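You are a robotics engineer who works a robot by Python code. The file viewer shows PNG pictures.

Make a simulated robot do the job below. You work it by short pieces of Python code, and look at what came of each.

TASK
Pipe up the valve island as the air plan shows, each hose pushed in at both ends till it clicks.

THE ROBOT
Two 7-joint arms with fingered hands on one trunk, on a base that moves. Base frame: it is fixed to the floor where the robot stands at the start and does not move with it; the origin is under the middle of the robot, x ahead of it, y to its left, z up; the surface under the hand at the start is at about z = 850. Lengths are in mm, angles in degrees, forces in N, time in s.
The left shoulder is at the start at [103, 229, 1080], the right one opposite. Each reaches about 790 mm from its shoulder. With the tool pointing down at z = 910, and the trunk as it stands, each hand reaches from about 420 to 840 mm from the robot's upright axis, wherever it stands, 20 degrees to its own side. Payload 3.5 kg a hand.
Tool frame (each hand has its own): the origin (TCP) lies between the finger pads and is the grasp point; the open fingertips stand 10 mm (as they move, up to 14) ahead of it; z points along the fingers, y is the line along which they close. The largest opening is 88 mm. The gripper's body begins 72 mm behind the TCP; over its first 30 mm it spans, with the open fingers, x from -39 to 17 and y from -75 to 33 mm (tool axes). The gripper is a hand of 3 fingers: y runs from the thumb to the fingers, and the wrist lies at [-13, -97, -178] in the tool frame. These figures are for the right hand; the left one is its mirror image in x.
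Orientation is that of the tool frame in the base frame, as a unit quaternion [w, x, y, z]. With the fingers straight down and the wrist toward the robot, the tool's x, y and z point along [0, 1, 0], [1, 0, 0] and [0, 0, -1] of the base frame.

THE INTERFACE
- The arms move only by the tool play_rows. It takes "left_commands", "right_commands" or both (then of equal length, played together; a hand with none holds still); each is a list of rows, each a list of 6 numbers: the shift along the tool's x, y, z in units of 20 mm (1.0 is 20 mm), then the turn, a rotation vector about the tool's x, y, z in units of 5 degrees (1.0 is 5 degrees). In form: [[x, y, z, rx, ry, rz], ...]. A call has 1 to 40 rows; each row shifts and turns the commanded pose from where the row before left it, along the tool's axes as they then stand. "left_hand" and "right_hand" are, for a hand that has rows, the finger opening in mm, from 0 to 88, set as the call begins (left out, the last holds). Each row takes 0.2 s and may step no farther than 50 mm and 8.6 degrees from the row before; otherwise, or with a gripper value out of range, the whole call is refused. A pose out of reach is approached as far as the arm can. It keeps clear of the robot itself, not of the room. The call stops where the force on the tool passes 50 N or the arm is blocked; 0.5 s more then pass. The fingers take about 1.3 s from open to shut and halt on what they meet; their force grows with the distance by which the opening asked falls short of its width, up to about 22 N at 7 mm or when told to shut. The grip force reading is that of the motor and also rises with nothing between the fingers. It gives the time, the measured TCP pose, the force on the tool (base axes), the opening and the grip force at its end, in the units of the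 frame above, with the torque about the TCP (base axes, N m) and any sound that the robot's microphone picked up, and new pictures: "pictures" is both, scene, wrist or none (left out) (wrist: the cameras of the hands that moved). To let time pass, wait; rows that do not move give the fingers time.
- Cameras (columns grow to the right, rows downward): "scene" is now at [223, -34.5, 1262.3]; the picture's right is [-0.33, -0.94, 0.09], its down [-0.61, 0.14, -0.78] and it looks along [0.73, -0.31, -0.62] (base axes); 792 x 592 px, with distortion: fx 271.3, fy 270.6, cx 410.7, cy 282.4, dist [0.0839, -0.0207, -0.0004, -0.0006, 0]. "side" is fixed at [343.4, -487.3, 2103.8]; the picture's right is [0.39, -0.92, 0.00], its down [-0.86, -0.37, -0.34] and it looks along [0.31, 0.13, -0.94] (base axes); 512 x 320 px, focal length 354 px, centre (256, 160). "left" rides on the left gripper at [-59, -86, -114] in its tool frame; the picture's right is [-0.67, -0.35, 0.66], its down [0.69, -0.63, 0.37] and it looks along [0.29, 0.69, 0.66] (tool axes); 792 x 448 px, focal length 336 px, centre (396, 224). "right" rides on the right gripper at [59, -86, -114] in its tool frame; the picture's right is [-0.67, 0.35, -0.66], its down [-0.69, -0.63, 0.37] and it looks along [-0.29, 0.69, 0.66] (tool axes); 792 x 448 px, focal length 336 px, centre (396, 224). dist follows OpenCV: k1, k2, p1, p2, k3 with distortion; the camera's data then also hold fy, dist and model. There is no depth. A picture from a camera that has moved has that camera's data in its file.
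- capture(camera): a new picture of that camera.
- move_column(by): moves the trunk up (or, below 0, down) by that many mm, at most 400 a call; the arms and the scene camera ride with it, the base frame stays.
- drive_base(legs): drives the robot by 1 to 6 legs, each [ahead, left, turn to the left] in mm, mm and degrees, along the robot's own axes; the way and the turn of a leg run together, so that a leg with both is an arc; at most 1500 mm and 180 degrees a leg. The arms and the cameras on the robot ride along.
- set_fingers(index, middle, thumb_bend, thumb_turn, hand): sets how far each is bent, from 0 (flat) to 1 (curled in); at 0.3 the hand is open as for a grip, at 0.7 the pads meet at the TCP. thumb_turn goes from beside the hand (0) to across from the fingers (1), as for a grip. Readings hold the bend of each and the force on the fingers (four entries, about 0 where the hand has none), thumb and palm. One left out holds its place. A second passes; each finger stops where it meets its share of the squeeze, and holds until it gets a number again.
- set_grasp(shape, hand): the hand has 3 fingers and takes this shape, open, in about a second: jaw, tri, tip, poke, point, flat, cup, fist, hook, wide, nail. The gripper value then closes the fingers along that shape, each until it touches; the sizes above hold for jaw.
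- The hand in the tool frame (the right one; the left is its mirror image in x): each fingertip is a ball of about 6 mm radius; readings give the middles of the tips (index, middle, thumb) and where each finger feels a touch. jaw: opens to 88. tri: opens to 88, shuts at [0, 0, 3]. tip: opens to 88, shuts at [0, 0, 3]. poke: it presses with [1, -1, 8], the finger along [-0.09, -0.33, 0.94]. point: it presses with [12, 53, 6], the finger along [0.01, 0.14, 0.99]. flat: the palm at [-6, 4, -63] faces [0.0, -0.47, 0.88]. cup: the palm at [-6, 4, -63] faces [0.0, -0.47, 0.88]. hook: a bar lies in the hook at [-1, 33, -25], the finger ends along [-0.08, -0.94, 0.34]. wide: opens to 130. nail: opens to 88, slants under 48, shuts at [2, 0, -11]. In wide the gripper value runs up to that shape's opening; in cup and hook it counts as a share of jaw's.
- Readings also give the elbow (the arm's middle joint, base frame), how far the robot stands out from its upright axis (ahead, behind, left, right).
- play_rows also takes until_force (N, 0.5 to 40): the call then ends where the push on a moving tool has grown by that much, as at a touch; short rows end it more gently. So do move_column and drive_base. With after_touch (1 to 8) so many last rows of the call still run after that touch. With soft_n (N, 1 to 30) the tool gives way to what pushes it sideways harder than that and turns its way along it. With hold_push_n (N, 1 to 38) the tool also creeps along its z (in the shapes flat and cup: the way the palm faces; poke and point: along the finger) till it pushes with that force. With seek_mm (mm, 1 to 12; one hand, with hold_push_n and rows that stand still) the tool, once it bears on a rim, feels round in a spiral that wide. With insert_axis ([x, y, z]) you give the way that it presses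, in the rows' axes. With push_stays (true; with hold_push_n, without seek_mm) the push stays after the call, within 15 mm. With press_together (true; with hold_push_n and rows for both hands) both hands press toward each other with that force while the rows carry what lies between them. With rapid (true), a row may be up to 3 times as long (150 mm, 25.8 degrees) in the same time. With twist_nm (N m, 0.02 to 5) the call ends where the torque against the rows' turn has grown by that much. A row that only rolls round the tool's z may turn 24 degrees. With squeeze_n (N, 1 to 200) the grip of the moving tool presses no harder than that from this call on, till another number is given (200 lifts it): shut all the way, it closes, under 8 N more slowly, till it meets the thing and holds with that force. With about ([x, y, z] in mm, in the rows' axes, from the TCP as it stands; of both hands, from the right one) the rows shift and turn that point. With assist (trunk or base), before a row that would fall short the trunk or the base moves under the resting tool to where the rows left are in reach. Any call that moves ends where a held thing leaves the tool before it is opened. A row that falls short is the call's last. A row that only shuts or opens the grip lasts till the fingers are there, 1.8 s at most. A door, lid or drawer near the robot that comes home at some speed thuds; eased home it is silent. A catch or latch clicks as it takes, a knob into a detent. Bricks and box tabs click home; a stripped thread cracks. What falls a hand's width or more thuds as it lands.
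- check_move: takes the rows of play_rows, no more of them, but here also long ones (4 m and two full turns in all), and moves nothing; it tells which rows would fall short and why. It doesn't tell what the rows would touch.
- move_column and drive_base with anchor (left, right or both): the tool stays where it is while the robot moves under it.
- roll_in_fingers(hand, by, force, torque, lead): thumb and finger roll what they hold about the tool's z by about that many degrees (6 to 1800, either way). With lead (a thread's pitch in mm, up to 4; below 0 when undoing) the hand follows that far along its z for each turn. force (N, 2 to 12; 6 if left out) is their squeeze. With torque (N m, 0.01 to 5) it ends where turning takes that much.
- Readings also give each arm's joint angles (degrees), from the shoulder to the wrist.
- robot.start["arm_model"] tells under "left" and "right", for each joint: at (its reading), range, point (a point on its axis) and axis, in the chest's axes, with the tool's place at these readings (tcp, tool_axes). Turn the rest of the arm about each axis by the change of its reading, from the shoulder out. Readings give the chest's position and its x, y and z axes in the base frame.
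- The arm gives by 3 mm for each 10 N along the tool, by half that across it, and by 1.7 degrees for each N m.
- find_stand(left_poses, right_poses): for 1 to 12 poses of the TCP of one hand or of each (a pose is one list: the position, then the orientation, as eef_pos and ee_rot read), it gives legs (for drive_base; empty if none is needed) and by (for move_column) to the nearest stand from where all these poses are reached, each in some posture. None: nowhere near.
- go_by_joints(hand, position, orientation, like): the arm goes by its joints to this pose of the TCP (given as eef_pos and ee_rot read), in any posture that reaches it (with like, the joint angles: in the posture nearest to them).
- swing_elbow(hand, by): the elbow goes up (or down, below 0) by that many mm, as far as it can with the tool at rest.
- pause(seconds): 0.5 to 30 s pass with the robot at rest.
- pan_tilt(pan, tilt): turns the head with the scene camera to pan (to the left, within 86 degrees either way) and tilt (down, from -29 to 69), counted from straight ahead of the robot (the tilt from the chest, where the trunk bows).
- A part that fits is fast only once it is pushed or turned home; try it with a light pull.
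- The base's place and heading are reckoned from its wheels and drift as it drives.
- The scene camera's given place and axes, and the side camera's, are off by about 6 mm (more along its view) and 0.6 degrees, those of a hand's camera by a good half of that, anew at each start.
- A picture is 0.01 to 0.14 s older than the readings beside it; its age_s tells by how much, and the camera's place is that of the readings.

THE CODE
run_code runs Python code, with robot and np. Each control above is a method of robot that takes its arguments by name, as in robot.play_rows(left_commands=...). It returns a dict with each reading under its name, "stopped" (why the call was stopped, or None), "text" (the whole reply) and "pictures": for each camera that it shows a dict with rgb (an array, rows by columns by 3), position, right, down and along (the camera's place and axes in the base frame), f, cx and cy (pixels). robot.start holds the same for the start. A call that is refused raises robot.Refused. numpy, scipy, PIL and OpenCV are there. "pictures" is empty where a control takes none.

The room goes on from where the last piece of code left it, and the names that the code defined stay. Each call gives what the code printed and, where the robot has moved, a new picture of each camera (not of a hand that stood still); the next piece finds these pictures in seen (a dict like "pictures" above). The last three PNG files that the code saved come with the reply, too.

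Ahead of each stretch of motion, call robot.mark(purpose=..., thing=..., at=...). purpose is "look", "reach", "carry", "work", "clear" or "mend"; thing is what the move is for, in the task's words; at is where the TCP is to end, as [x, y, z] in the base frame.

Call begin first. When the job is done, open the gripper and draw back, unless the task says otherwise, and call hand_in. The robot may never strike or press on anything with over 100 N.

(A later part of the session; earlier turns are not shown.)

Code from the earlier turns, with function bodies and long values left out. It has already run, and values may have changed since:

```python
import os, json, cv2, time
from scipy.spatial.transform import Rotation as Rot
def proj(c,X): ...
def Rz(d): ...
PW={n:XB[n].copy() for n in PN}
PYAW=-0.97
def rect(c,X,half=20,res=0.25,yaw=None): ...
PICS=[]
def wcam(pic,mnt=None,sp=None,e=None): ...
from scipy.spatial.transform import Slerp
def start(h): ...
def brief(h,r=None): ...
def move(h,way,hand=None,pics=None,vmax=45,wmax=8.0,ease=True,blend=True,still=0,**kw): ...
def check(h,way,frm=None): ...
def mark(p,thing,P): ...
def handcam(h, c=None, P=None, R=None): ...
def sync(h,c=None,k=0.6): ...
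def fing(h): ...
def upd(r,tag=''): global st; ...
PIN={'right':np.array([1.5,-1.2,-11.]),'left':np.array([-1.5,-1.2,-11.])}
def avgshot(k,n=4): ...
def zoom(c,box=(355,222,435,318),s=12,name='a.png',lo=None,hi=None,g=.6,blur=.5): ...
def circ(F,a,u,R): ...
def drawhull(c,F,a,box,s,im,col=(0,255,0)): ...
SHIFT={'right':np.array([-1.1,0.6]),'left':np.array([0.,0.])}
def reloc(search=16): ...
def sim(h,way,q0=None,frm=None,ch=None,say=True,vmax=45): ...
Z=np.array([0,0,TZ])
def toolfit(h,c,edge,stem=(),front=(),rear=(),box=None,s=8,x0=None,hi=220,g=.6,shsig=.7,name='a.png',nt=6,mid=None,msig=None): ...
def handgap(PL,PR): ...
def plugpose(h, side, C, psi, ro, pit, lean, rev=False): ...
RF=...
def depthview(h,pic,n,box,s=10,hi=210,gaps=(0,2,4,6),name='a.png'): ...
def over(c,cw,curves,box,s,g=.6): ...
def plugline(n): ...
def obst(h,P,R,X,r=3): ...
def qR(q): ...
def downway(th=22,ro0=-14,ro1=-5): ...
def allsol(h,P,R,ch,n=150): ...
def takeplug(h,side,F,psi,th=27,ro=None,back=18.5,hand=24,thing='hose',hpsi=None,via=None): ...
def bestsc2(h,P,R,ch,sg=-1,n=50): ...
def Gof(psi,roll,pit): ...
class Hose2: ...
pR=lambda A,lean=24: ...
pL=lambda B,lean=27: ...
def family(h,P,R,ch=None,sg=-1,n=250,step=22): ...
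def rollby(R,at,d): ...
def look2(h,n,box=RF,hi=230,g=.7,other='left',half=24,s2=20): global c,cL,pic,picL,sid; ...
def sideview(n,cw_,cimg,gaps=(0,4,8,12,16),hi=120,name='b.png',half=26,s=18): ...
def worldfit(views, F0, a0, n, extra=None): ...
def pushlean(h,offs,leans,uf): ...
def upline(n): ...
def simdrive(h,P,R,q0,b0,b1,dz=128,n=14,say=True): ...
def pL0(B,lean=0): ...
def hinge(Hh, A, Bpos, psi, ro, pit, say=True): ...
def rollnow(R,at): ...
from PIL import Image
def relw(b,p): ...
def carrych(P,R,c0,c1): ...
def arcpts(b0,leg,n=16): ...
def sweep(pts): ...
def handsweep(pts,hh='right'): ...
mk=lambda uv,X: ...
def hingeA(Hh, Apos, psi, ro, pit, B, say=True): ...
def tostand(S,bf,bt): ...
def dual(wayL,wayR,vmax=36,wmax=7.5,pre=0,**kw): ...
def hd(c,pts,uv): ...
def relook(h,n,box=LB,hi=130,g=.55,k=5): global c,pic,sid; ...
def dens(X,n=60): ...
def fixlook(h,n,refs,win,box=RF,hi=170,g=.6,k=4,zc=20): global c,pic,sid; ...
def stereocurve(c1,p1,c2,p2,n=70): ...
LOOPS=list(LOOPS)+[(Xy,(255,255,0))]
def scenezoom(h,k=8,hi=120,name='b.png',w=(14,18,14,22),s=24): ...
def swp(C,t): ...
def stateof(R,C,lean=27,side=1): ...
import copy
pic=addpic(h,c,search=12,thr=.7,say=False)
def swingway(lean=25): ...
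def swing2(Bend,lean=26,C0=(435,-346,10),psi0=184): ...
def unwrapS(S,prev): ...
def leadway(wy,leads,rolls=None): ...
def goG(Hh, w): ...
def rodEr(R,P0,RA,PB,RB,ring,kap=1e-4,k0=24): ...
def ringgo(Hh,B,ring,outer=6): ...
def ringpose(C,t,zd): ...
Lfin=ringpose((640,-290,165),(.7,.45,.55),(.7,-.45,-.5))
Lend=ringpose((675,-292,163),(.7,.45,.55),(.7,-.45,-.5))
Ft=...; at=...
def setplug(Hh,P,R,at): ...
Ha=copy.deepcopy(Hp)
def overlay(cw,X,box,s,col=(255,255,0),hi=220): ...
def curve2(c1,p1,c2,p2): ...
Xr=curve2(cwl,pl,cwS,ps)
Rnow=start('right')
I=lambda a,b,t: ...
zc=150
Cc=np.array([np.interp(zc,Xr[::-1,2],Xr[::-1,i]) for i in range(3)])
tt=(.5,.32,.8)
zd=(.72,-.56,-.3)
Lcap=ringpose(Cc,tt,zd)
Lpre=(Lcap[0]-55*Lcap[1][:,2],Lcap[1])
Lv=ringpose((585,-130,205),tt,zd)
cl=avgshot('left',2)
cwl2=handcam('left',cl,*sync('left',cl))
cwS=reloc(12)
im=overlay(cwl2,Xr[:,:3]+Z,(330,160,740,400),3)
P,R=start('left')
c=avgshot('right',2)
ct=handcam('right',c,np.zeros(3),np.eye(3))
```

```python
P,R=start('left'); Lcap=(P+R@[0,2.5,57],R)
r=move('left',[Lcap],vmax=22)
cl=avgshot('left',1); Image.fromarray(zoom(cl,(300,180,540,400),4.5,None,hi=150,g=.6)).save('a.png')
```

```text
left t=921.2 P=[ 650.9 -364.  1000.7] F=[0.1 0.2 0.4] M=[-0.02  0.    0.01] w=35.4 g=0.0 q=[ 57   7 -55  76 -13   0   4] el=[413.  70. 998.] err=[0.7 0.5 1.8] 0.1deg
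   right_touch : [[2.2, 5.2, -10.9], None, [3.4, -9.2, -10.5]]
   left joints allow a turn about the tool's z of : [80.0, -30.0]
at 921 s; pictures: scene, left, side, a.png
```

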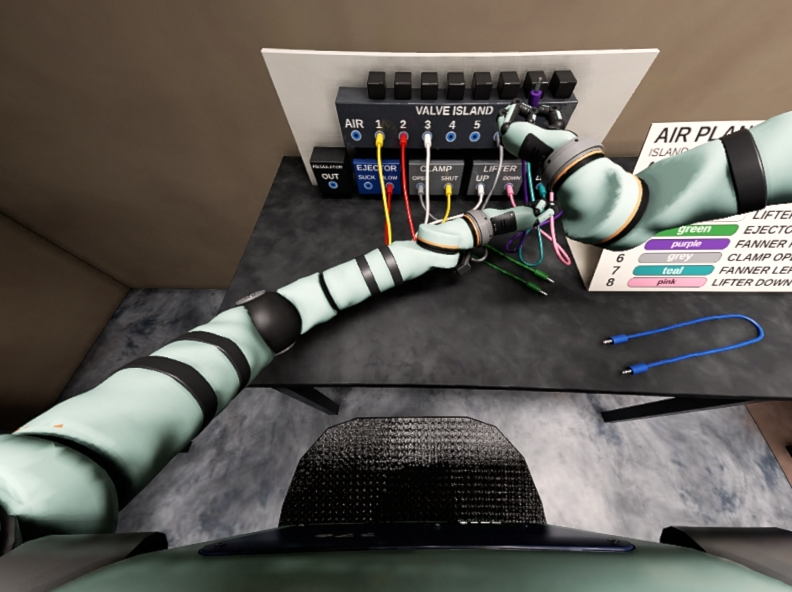

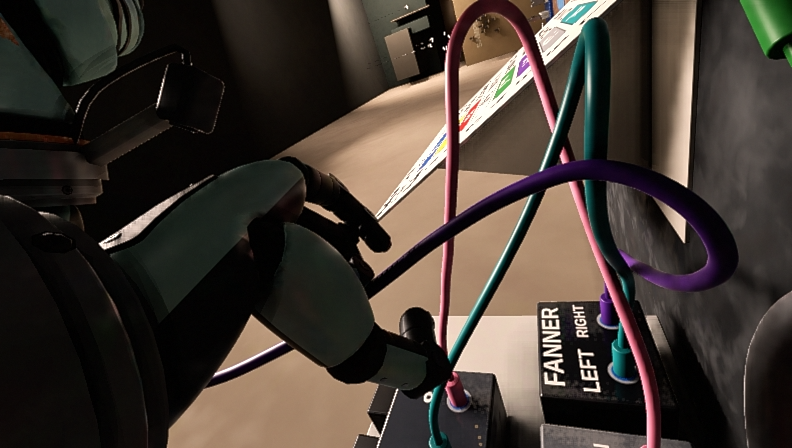

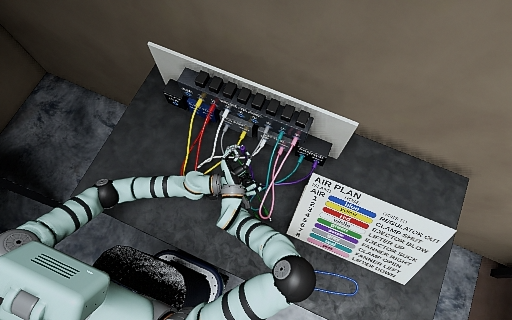

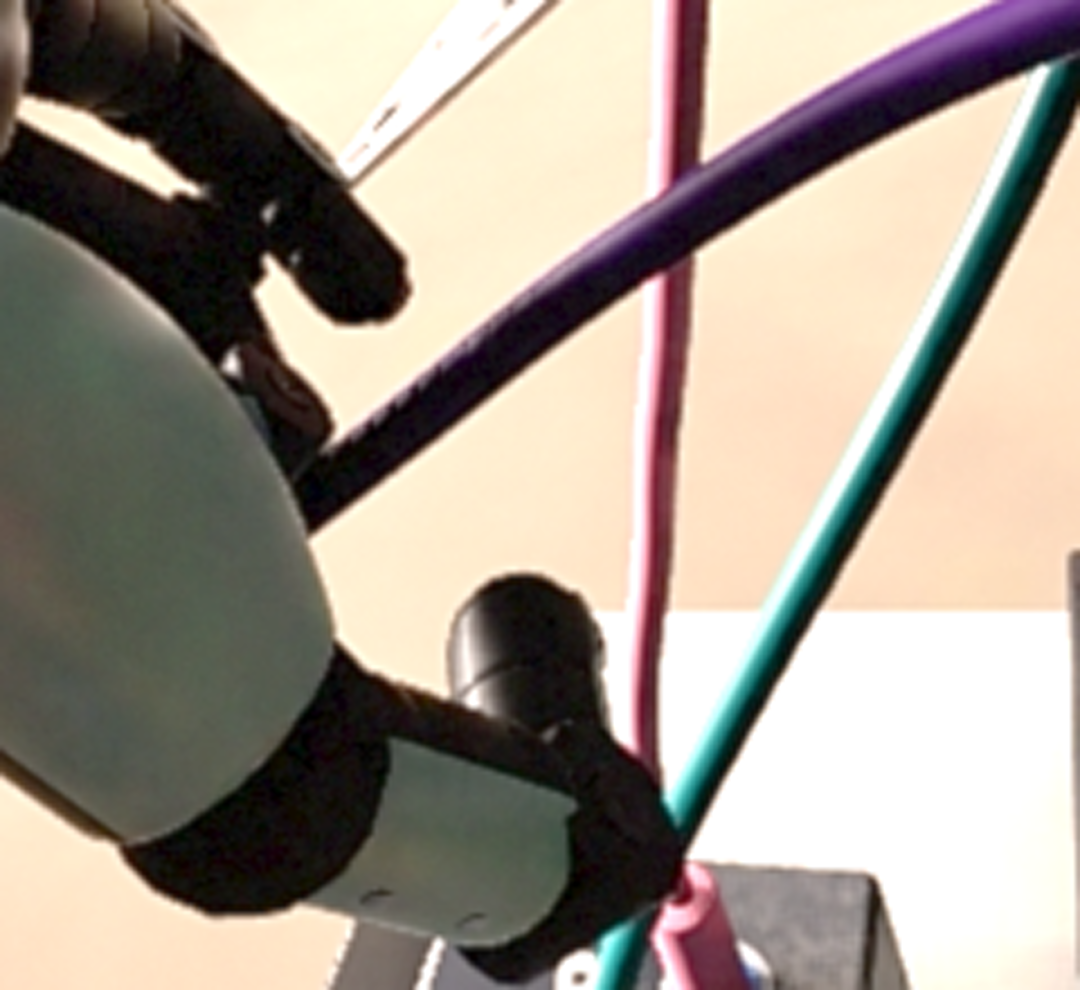

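```python
ct=handcam('left',cl,np.zeros(3),np.eye(3))
print([((proj(ct,np.array([x,0,z]))[0]+.5-[300,180])*4.5).round().tolist() for x,z in ((0,-11),(0,-18),(0,-24),(0,-30),(-20,-24))])
r=upd(robot.play_rows(left_commands=[[0]*6]*3,left_hand=0)); brief('left',r); fing('left')
cl=avgshot('left',1); Image.fromarray(zoom(cl,(300,180,540,400),4.5,None,hi=120,g=.6)).save('a.png')
```

```text
[[422.0, 449.0], [373.0, 430.0], [327.0, 412.0], [280.0, 394.0], [477.0, 264.0]]
left t=926.2 P=[ 650.9 -364.  1000.7] F=[-0.7 -0.2  0.6] M=[-0.02  0.    0.01] w=0.0 g=22.1 q=[ 57   7 -55  76 -13   0   4] el=[413.  70. 998.] err=[0.7 0.5 1.8] 0.1deg
   left_mean force : [0.07, 0.07, -0.02]
   right_mean force : [0.03, -0.14, -0.33]
   right_touch : [[1.7, 4.1, -10.9], None, [3.0, -9.0, -11.4]]
   left joints allow a turn about the tool's z of : [80.0, -30.0]
  tips [[-4.0, -0.7, -11.3], [7.5, -2.1, -43.3], [-1.6, -5.9, -11.4]] ff [0.0, 0.0, 0.0, 0.0, 0.0, 0.0] touch None
at 926 s; pictures: scene, left, side, a.png
```

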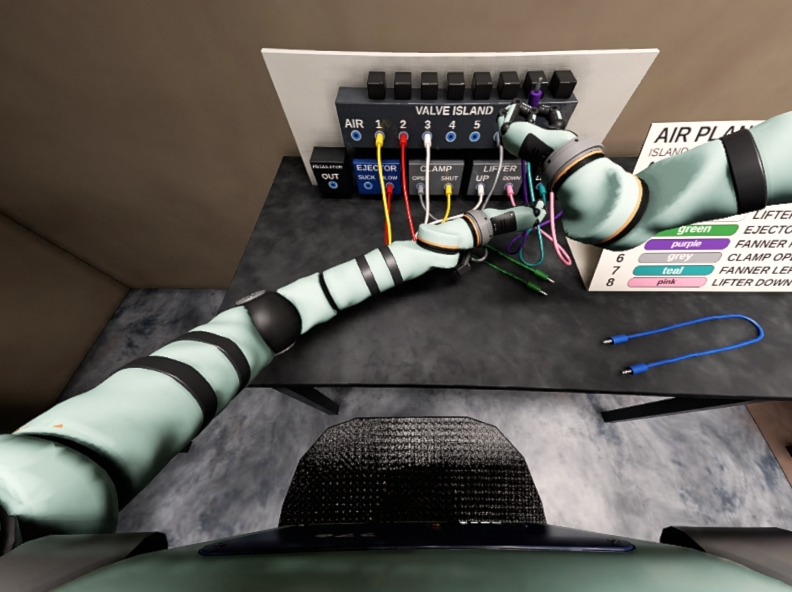

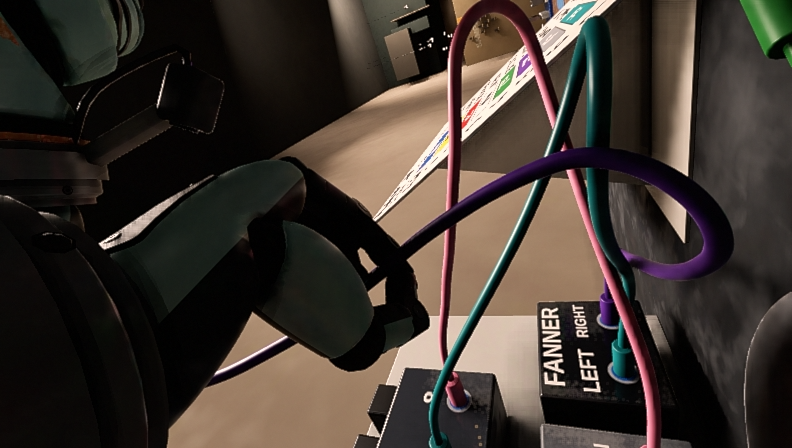

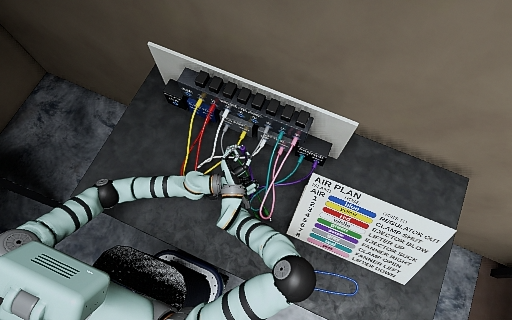

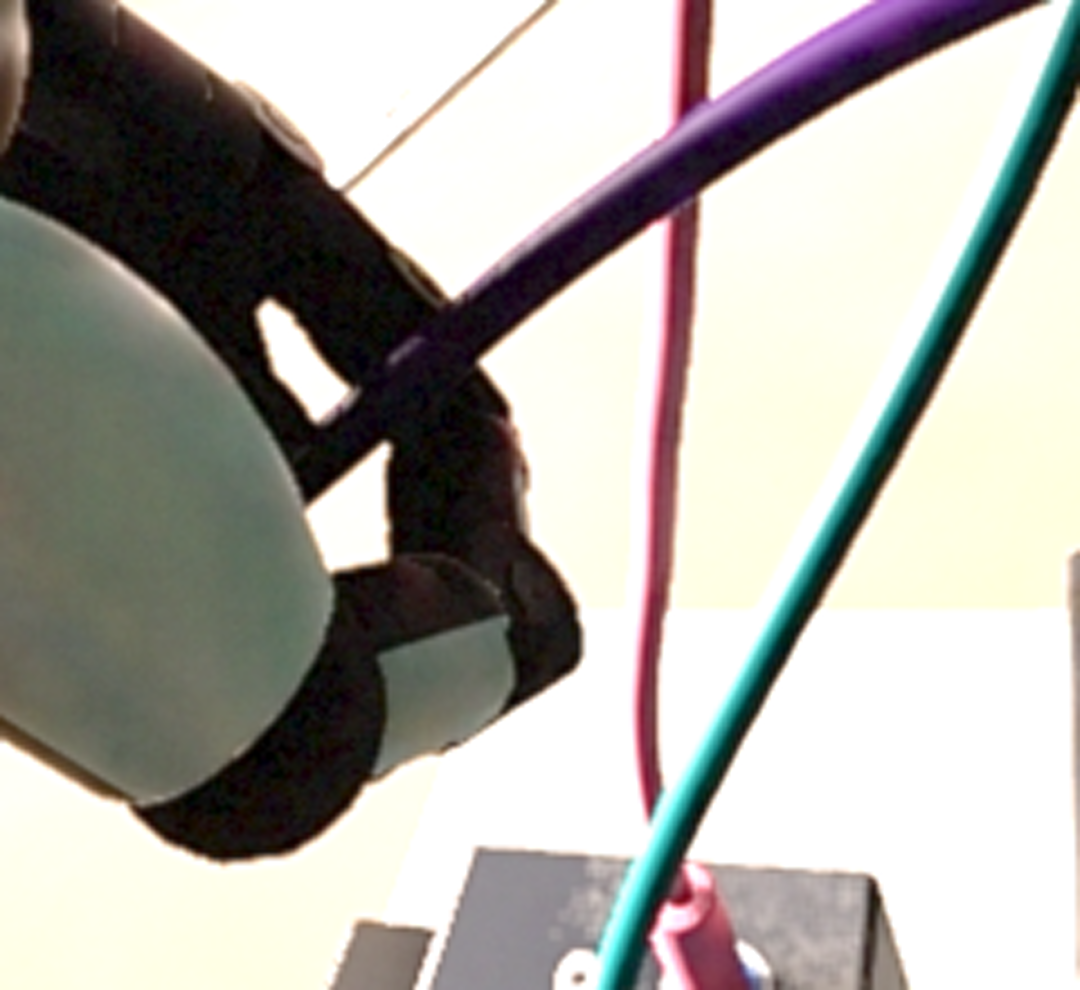

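```python
def natpitch(Hh,C,psi,ro,ring,p0):
    p=p0; out=[]
    for it in range(4):
        s_=ringgo(Hh,np.r_[C,psi,ro,p],ring); m=Hh.mB[1]
        if abs(m)<.7: break
        p-=m/1.05
    return p,s_
Hb=copy.deepcopy(Ha); goG(Hb,pR((668,-306,308,-15,0,84),26)); Hb.B[3:]=[-15,0,84]
ST=[((695,-297,292),-10,1,(634,-335,156),(.55,.35,.75),(.72,-.53,-.35)),((727,-285,255),-5,3,(633,-318,168),(.62,.4,.65),(.72,-.5,-.42)),((750,-278,215),-2,4,(632,-302,179),(.7,.45,.52),(.7,-.47,-.5)),((765,-275,180),-1,5,(630,-292,186),(.76,.48,.4),(.66,-.45,-.6))]
p=84; wayL=[]; wayR=[]
for C_,psi,ro,rg,tt,zd in ST:
    p,s_=natpitch(Hb,C_,psi,ro,rg,p-15); print(C_,'nat %.0f'%p,s_); th=min(100,p+37)
    wayR.append(pR((*C_,psi,ro,th-26),26)); wayL.append(ringpose(rg,tt,zd)); print('   theta',round(th),'gap',handgap(wayL[-1],wayR[-1]))
print([handgap(I(a,b,.5),I(c_,d,.5)) for a,b,c_,d in zip([start('left')]+wayL,wayL,[start('right')]+wayR,wayR)])
sim('left',wayL); sim('right',wayR); print(check('left',wayL),check('right',wayR))
```

```text
(695, -297, 292) nat 70 mB [-7.  0. 23.] s 145 f [-266.   63.   98.] tang hd 44 pit 56 apex [ 601. -358.   53.]
   theta 100 gap 10.0
(727, -285, 255) nat 41 mB [-9. -1. 23.] s 124 f [-543.  145.  271.] tang hd 44 pit 46 apex [ 592. -367.   53.]
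   theta 78 gap 3.0
(750, -278, 215) nat 12 mB [-12.  -2.  13.] s 117 f [-781.  431.  585.] tang hd 35 pit 33 apex [ 588. -370.   65.]
   theta 49 gap 21.0
(765, -275, 180) nat -11 mB [-14.  -1.   2.] s 126 f [-1032.   766.   926.] tang hd 34 pit 24 apex [ 590. -369.   87.]
   theta 26 gap 41.0
[np.float64(19.0), np.float64(5.0), np.float64(10.0), np.float64(29.0)]
0 q [ 57  10 -56  80 -18  -6  19] minscore 33 lim 33 arm 97 hand 74 body 174
1 q [ 61  16 -60  86 -17 -16  37] minscore 39 lim 39 arm 118 hand 95 body 197
2 q [ 70  23 -70  92 -16 -26  64] minscore 42 lim 42 arm 138 hand 107 body 212
3 q [ 74  26 -72  95  -2 -31  67] minscore 49 lim 49 arm 185 hand 143 body 235
0 q [ 112   67 -124  121  -20  -69   69] minscore 23 lim 23 arm 179 hand 136 body 257
1 q [ 106   69 -111  111  -23  -33   67] minscore 26 lim 26 arm 153 hand 117 body 266
2 q [ 110   61 -115   92   -8    5   58] minscore 32 lim 32 arm 124 hand 83 body 275
3 q [ 101   52 -104   68  -37   41   78] minscore 32 lim 32 arm 91 hand 58 body 266
('every row is in reach', 5) ('every row is in reach', 11)
at 929 s; pictures: scene, side
```

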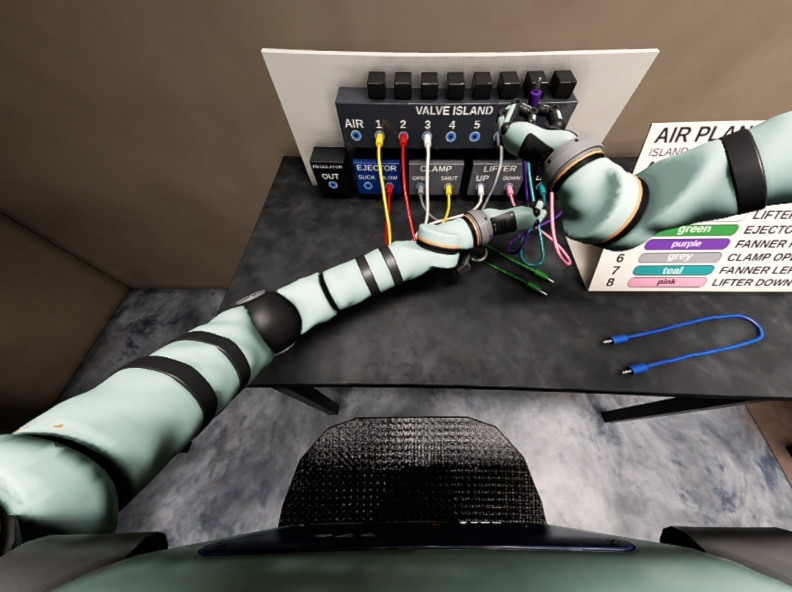

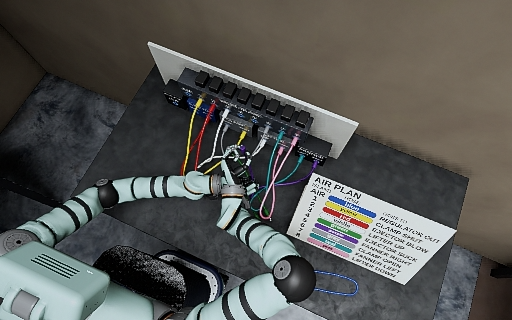

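```python
Hb=copy.deepcopy(Ha); goG(Hb,pR((668,-306,308,-15,0,84),26)); Hb.B[3:]=[-15,0,84]
ST=[((700,-297,295),-8,1,(630,-338,150),(.55,.35,.75),(.70,-.58,-.3),82),((733,-285,258),-3,3,(629,-320,158),(.62,.4,.65),(.70,-.54,-.38),58),((755,-278,215),-1,4,(630,-303,172),(.7,.45,.52),(.68,-.5,-.48),39),((766,-275,180),-1,5,(630,-292,186),(.76,.48,.4),(.66,-.45,-.6),27)]
p=84; wayL=[]; wayR=[]
for C_,psi,ro,rg,tt,zd,th in ST:
    p,s_=natpitch(Hb,C_,psi,ro,rg,p-15); print(C_,'nat %.0f'%p,s_)
    wayR.append(pR((*C_,psi,ro,th-26),26)); wayL.append(ringpose(rg,tt,zd)); print('   theta',round(th),'gap',handgap(wayL[-1],wayR[-1]))
print([handgap(I(a,b,.5),I(c_,d,.5)) for a,b,c_,d in zip([start('left')]+wayL,wayL,[start('right')]+wayR,wayR)],handgap(start('left'),start('right')))
```

```text
(700, -297, 295) nat 68 mB [-8. -0. 21.] s 157 f [-286.  106.   99.] tang hd 41 pit 55 apex [ 601. -357.   57.]
   theta 82 gap 46.0
(733, -285, 258) nat 41 mB [-10.  -0.  18.] s 140 f [-578.  257.  240.] tang hd 42 pit 46 apex [ 595. -362.   55.]
   theta 58 gap 47.0
(755, -278, 215) nat 13 mB [-12.  -1.  10.] s 125 f [-860.  474.  529.] tang hd 37 pit 36 apex [ 590. -367.   64.]
   theta 39 gap 41.0
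(766, -275, 180) nat -11 mB [-14.  -1.   2.] s 128 f [-1008.   779.   926.] tang hd 33 pit 23 apex [ 590. -368.   88.]
   theta 27 gap 40.0
[np.float64(36.0), np.float64(46.0), np.float64(42.0), np.float64(38.0)] 29.0
at 929 s; pictures: none, as the robot has not moved
```

```python
mark('carry','purple hose plug',wayR[-1][0]); h='right'
r=dual(wayL,wayR,vmax=22,wmax=6)
at=np.array([-np.cos(np.radians(20)),0,np.sin(np.radians(20))]); Ft=PIN[h]+20*at
fixlook(h,'5',None,None,RF,hi=170)
```

```text
rows 15
left t=932.5 P=[ 644.9 -302.5 1027.5] F=[ 1.7  0.1 -0.3] M=[-0.01  0.02 -0.02] w=0.0 g=22.6 q=[ 60  19 -54  96  20 -32  27] el=[ 434.  123. 1021.] err=[-0.6  0.4  2. ] 0.3deg
  tips [[-3.6, 0.6, -10.4], [7.4, -1.8, -49.8], [-1.8, -4.7, -11.0]] ff [0.0, 0.0, 0.0, 0.1, 0.0, 0.0] touch None
right t=932.5 P=[ 772.5 -271.2 1022.6] F=[-2.4  0.1 -0.9] M=[-0.02  0.02  0.  ] w=8.0 g=10.4 q=[ 108   51 -116   71  -18   36   68] el=[ 448. -491. 1278.] err=[0.1 1.9 0.6] 0.3deg
  tips [[3.2, 8.0, -10.1], [-7.7, -1.2, -48.6], [1.7, -13.1, -11.9]] ff [8.3, 0.0, 0.0, 0.1, 8.8, 0.0] touch [[2.2, 5.2, -10.4], None, [2.3, -9.5, -11.3]]
{'SUCK': [0.0, 0.0]}
cam [ 773.6 -271.3 1022. ] read [ 772.  -270.9 1022.6] used [ 773.  -271.7 1022.1]
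  tip (est) rel port [-24.3   0.5   7.6] heading -0.4 pitch 7.1
at 933 s; pictures: scene, right, left, side, a.png
```

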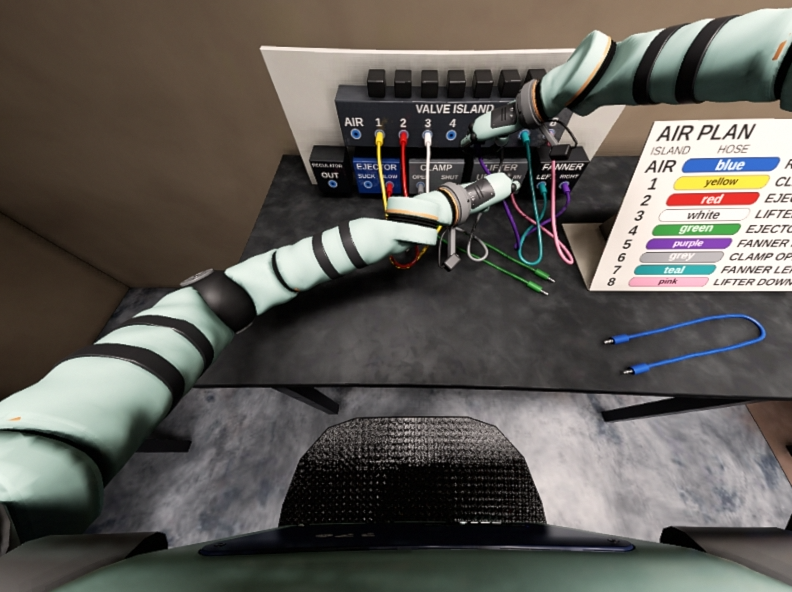

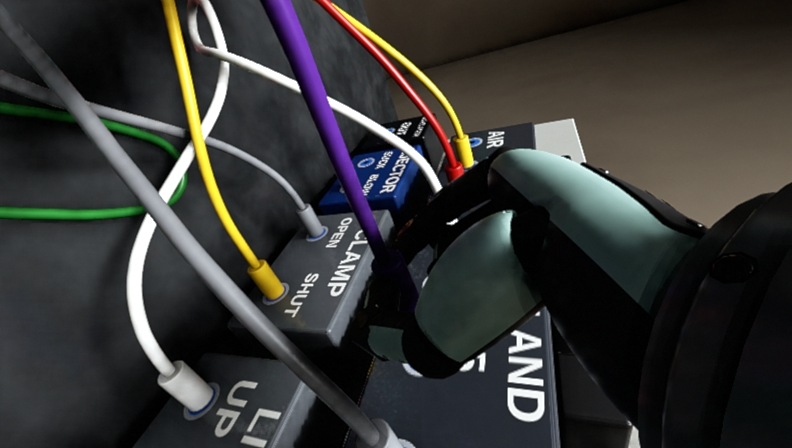

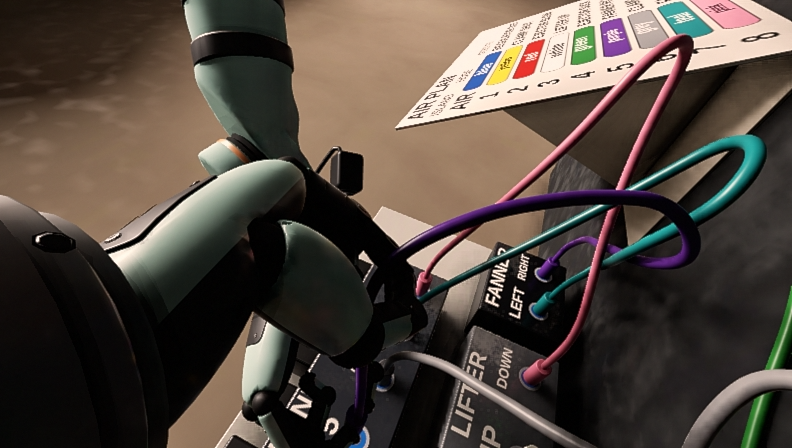

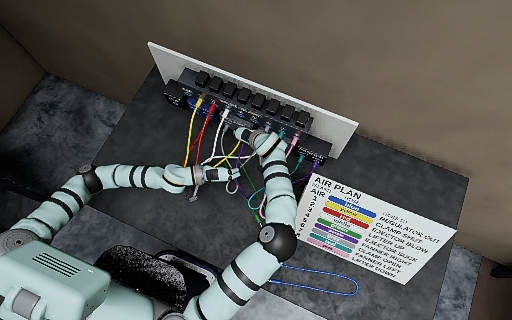

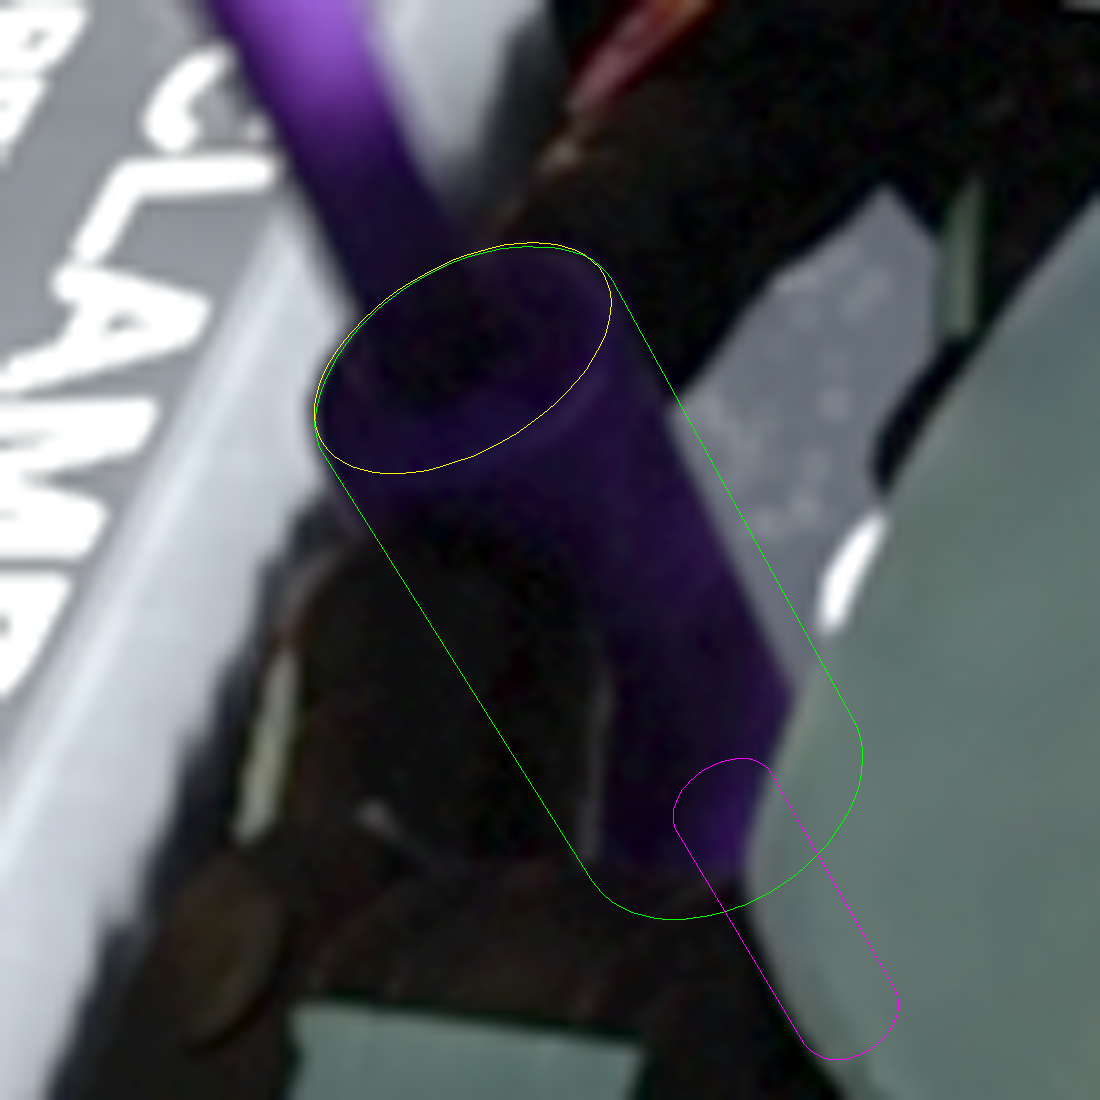

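```python
c=avgshot(h,6)
Image.fromarray(zoom(c,RF,10,None,hi=55,g=.6)).save('a.png')
cl=avgshot('left',4); cwl2=handcam('left',cl,*sync('left',cl))
P,R=start(h); LBx=(300,348,420,448); im=zoom(cl,LBx,9,None,hi=90,g=.6); c2=dict(cwl2); c2['cx']+=.5; c2['cy']+=.5
im2=drawhull(c2,P+R@Ft,R@at,LBx,9,im.copy()); cv2.polylines(im2,[((proj(c2,circ(PW['5'],Rz(PYAW)@[1,0,0],0,8.5))-LBx[:2])*9).astype(np.int32)],True,(255,0,0),1); Image.fromarray(im2).save('b.png')
cand=[]
for i,p in enumerate(PICS):
    if '5' in p['obs'] and p['k']!='scene':
        cw=wcam(p); d=PW['5']-cw['position']; cand.append((round(np.linalg.norm(d)/max(.2,d[0]/np.linalg.norm(d))**.5),i,p['k'],round(np.linalg.norm(d))))
cand.sort(); print(cand[:10])
ims=[rect(wcam(pic),PW['5']+[0,0,25],45,.2)]+[rect(wcam(PICS[i]),PW['5']+[0,0,25],45,.2) for _,i,_,_ in cand[:8]]
Image.fromarray(np.vstack([np.hstack(ims[:3]),np.hstack(ims[3:6]),np.hstack(ims[6:9])])).save('c.png')
```

```text
[(218, 150, 'right', 199), (293, 178, 'right', 213), (313, 142, 'right', 182), (354, 179, 'left', 343), (355, 169, 'left', 344), (355, 171, 'left', 344), (356, 173, 'left', 344), (356, 175, 'left', 345), (357, 177, 'left', 346), (419, 194, 'left', 258)]
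at 935 s; pictures: a.png, b.png, c.png
```

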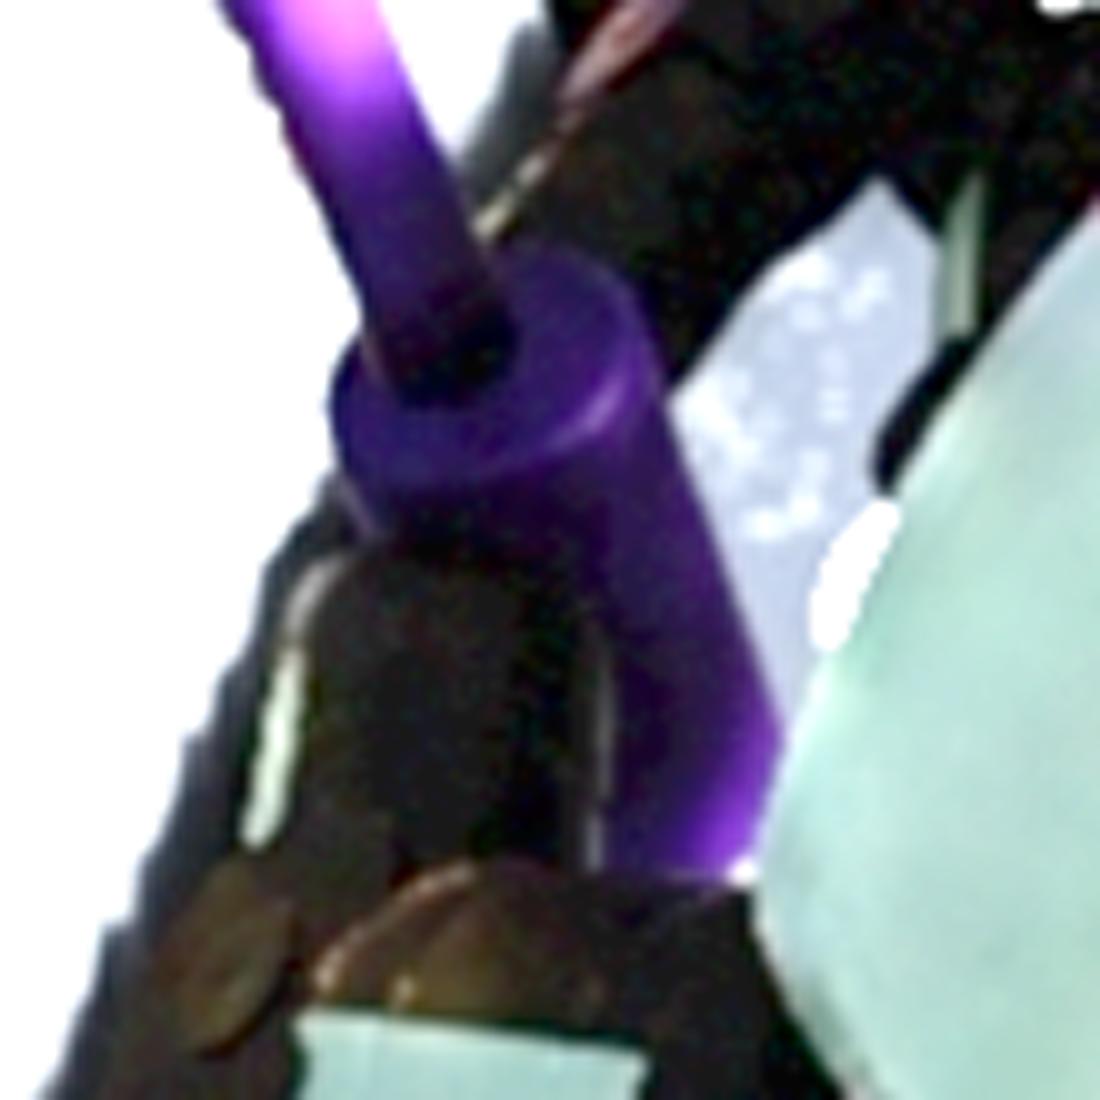

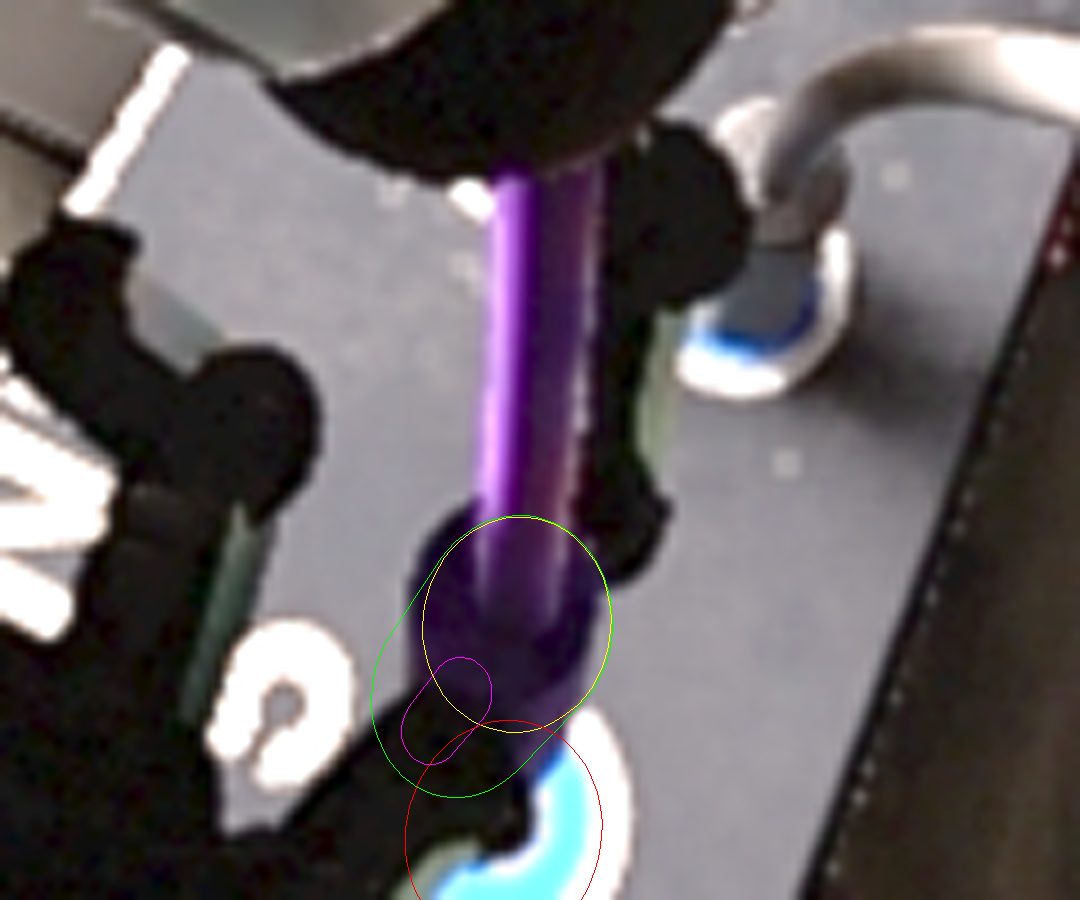

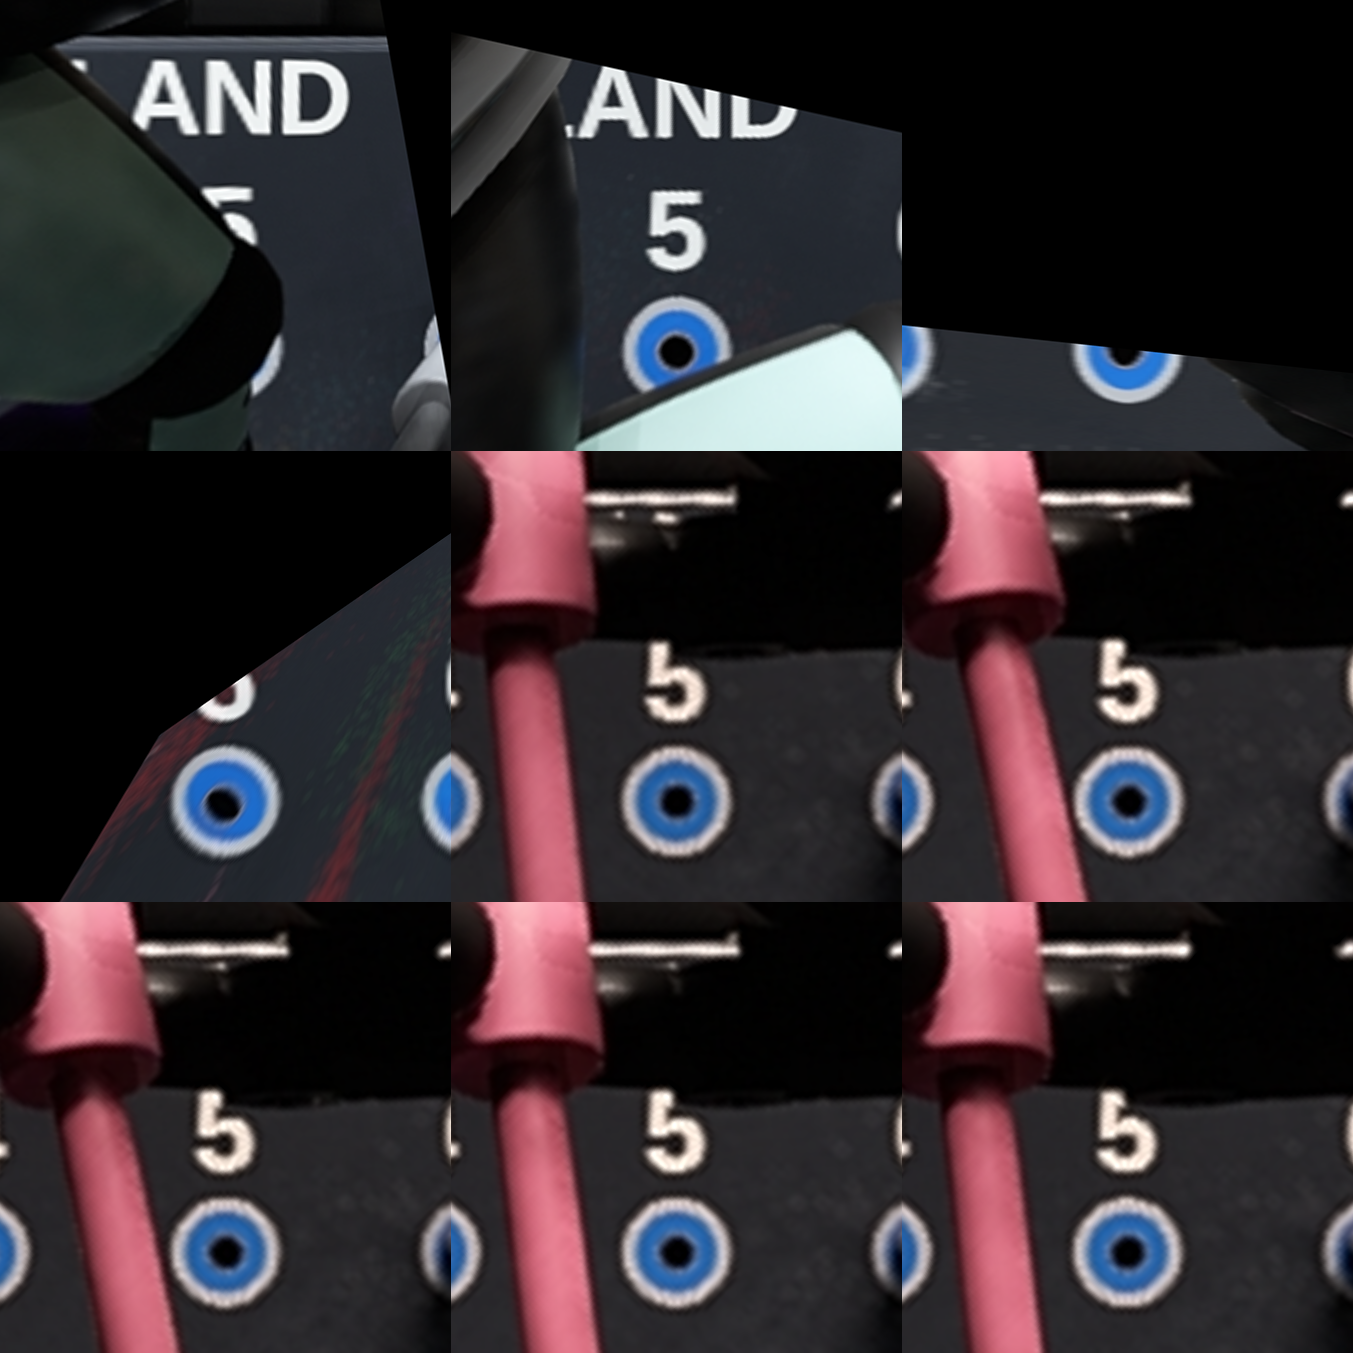

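```python
c_old=c
Ft,at=toolfit(h,c,[(668,405),(722,568),(778,720),(335,485),(358,530)],rear=[(326,410),(338,362),(520,250),(565,246),(615,280)],box=RF,s=10,x0=(Ft,at),nt=1,hi=55,name='b.png')
refs5=[150]; win5=(-20,26,14,56)
fixlook(h,'5',refs5,win5,RF,hi=55,zc=25,k=3)
```

```text
front [-14.7  -0.5  -0.1] axis [-0.84  0.07  0.54] +- [5.4 8.2] lean 32.8 yaw 5.1 shift/bias [-0.9  0.6  0.2] tip [-27.7   0.6   8.2] +- [2.1 5.  2.5]
  res [-1.  -0.9  0.6  1.2  0.4 -1.1 -1.6 -0.2  1.8  0.6 -0.2  0.1  0.2 -0.2  0.2 -0.4 -0.1  0.4] pinch behind front 20.1 mid [  2.2  -2.2 -10.9] 1
[[1.0, 1.2, 0.81]]
{'SUCK': [-0.0, 0.0], '5': [0.1, 0.0]}
cam [ 773.3 -271.  1021.5] read [ 771.5 -270.6 1022.6] used [ 772.9 -271.1 1021.8]
  tip (est) rel port [-24.9   3.6  -0.6] heading 4.9 pitch -5.3
at 935 s; pictures: b.png, a.png
```

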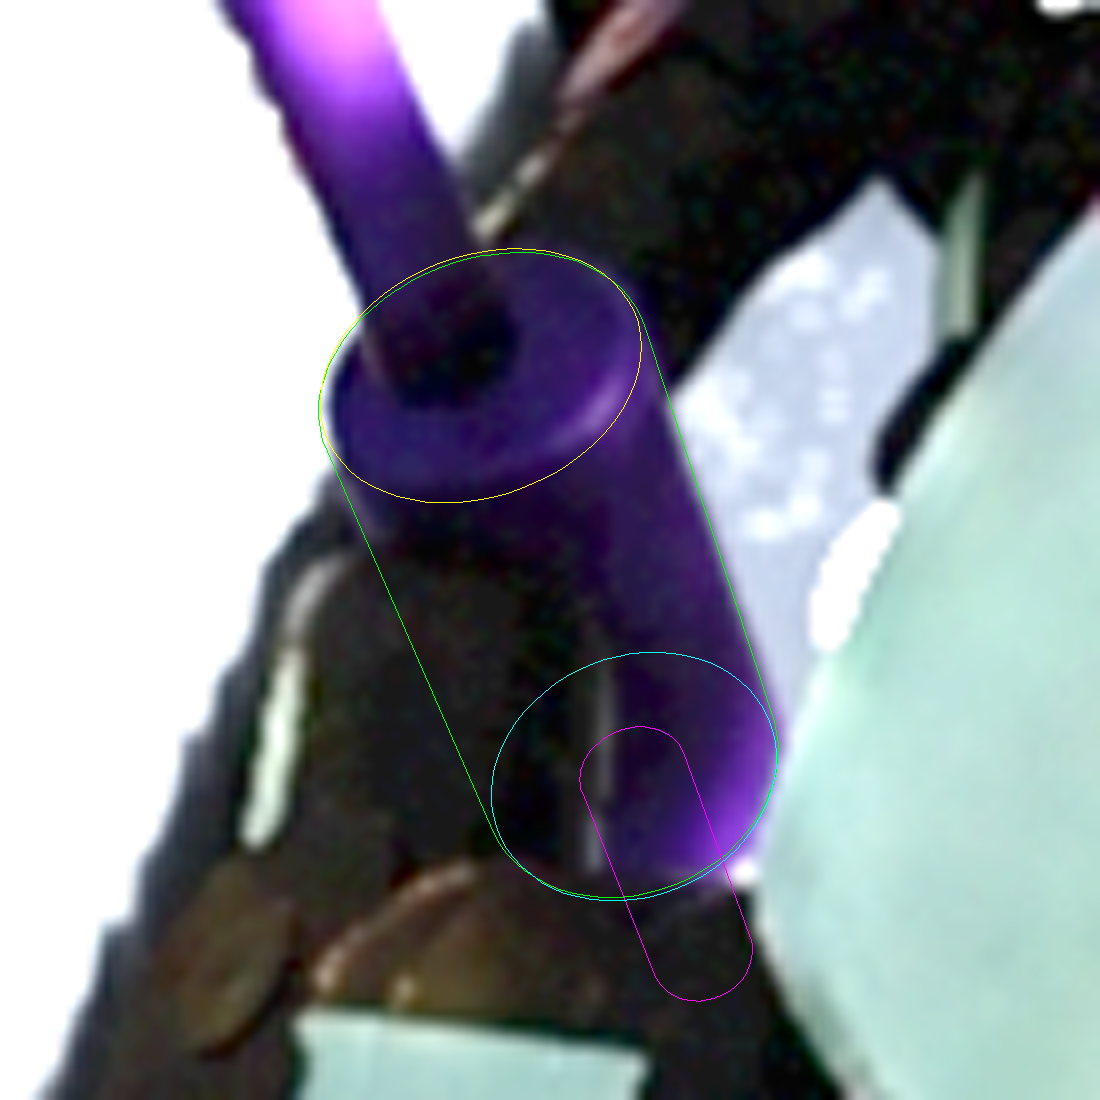

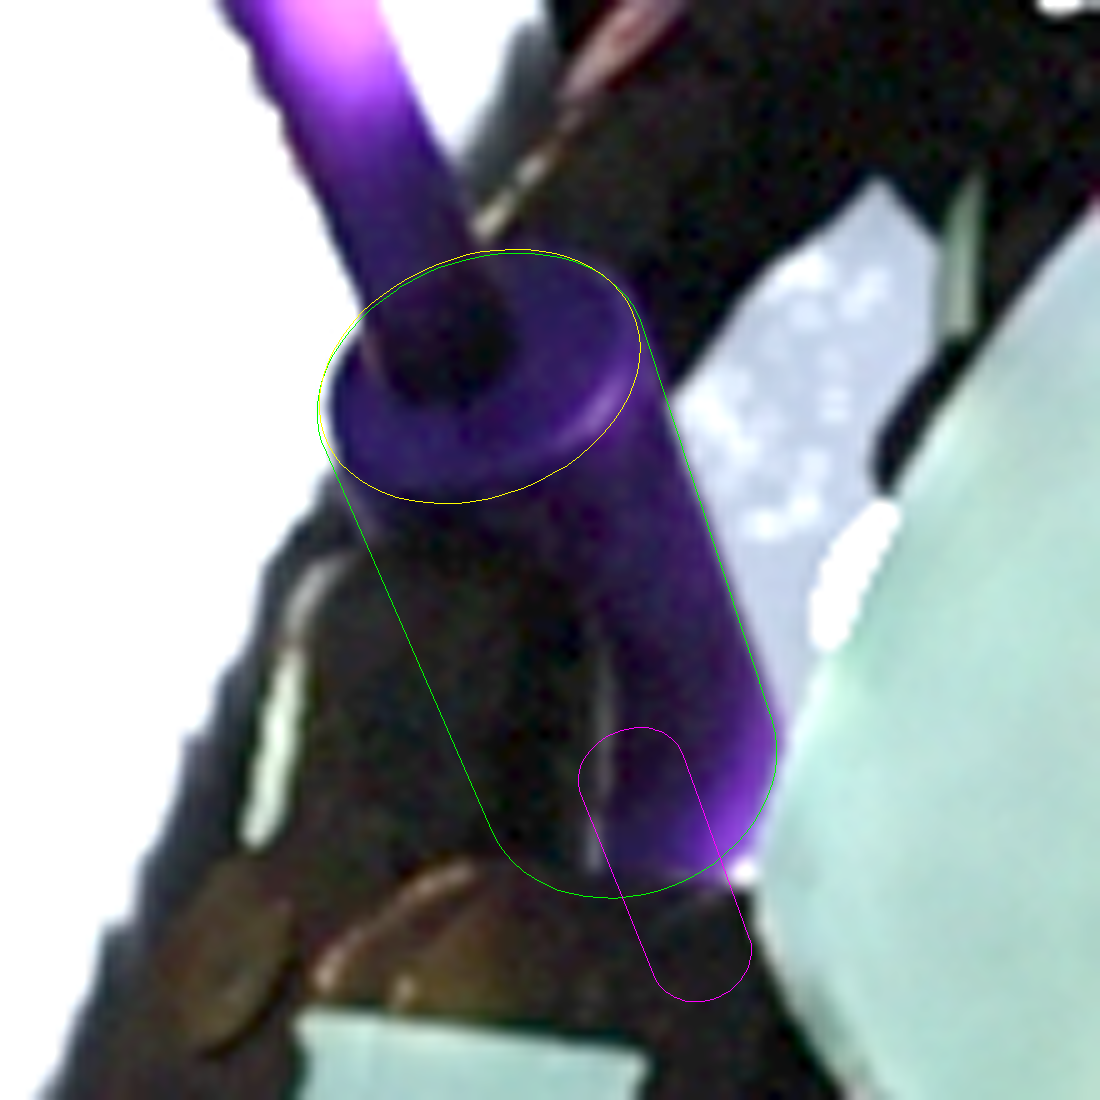

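```python
cl=avgshot('left',6); cwl2=handcam('left',cl,*sync('left',cl))
P,R=start(h); LBx=(335,395,385,448); im=zoom(cl,LBx,18,None,hi=60,g=.6); c2=dict(cwl2); c2['cx']+=.5; c2['cy']+=.5
im2=drawhull(c2,P+R@Ft,R@at,LBx,18,im.copy()); cv2.polylines(im2,[((proj(c2,circ(PW['5'],Rz(PYAW)@[1,0,0],0,11))-LBx[:2])*18).astype(np.int32)],True,(255,0,0),1); Image.fromarray(np.hstack([im,im2])).save('a.png')
scenezoom(h)
```

```text
at 935 s; pictures: a.png, b.png
```

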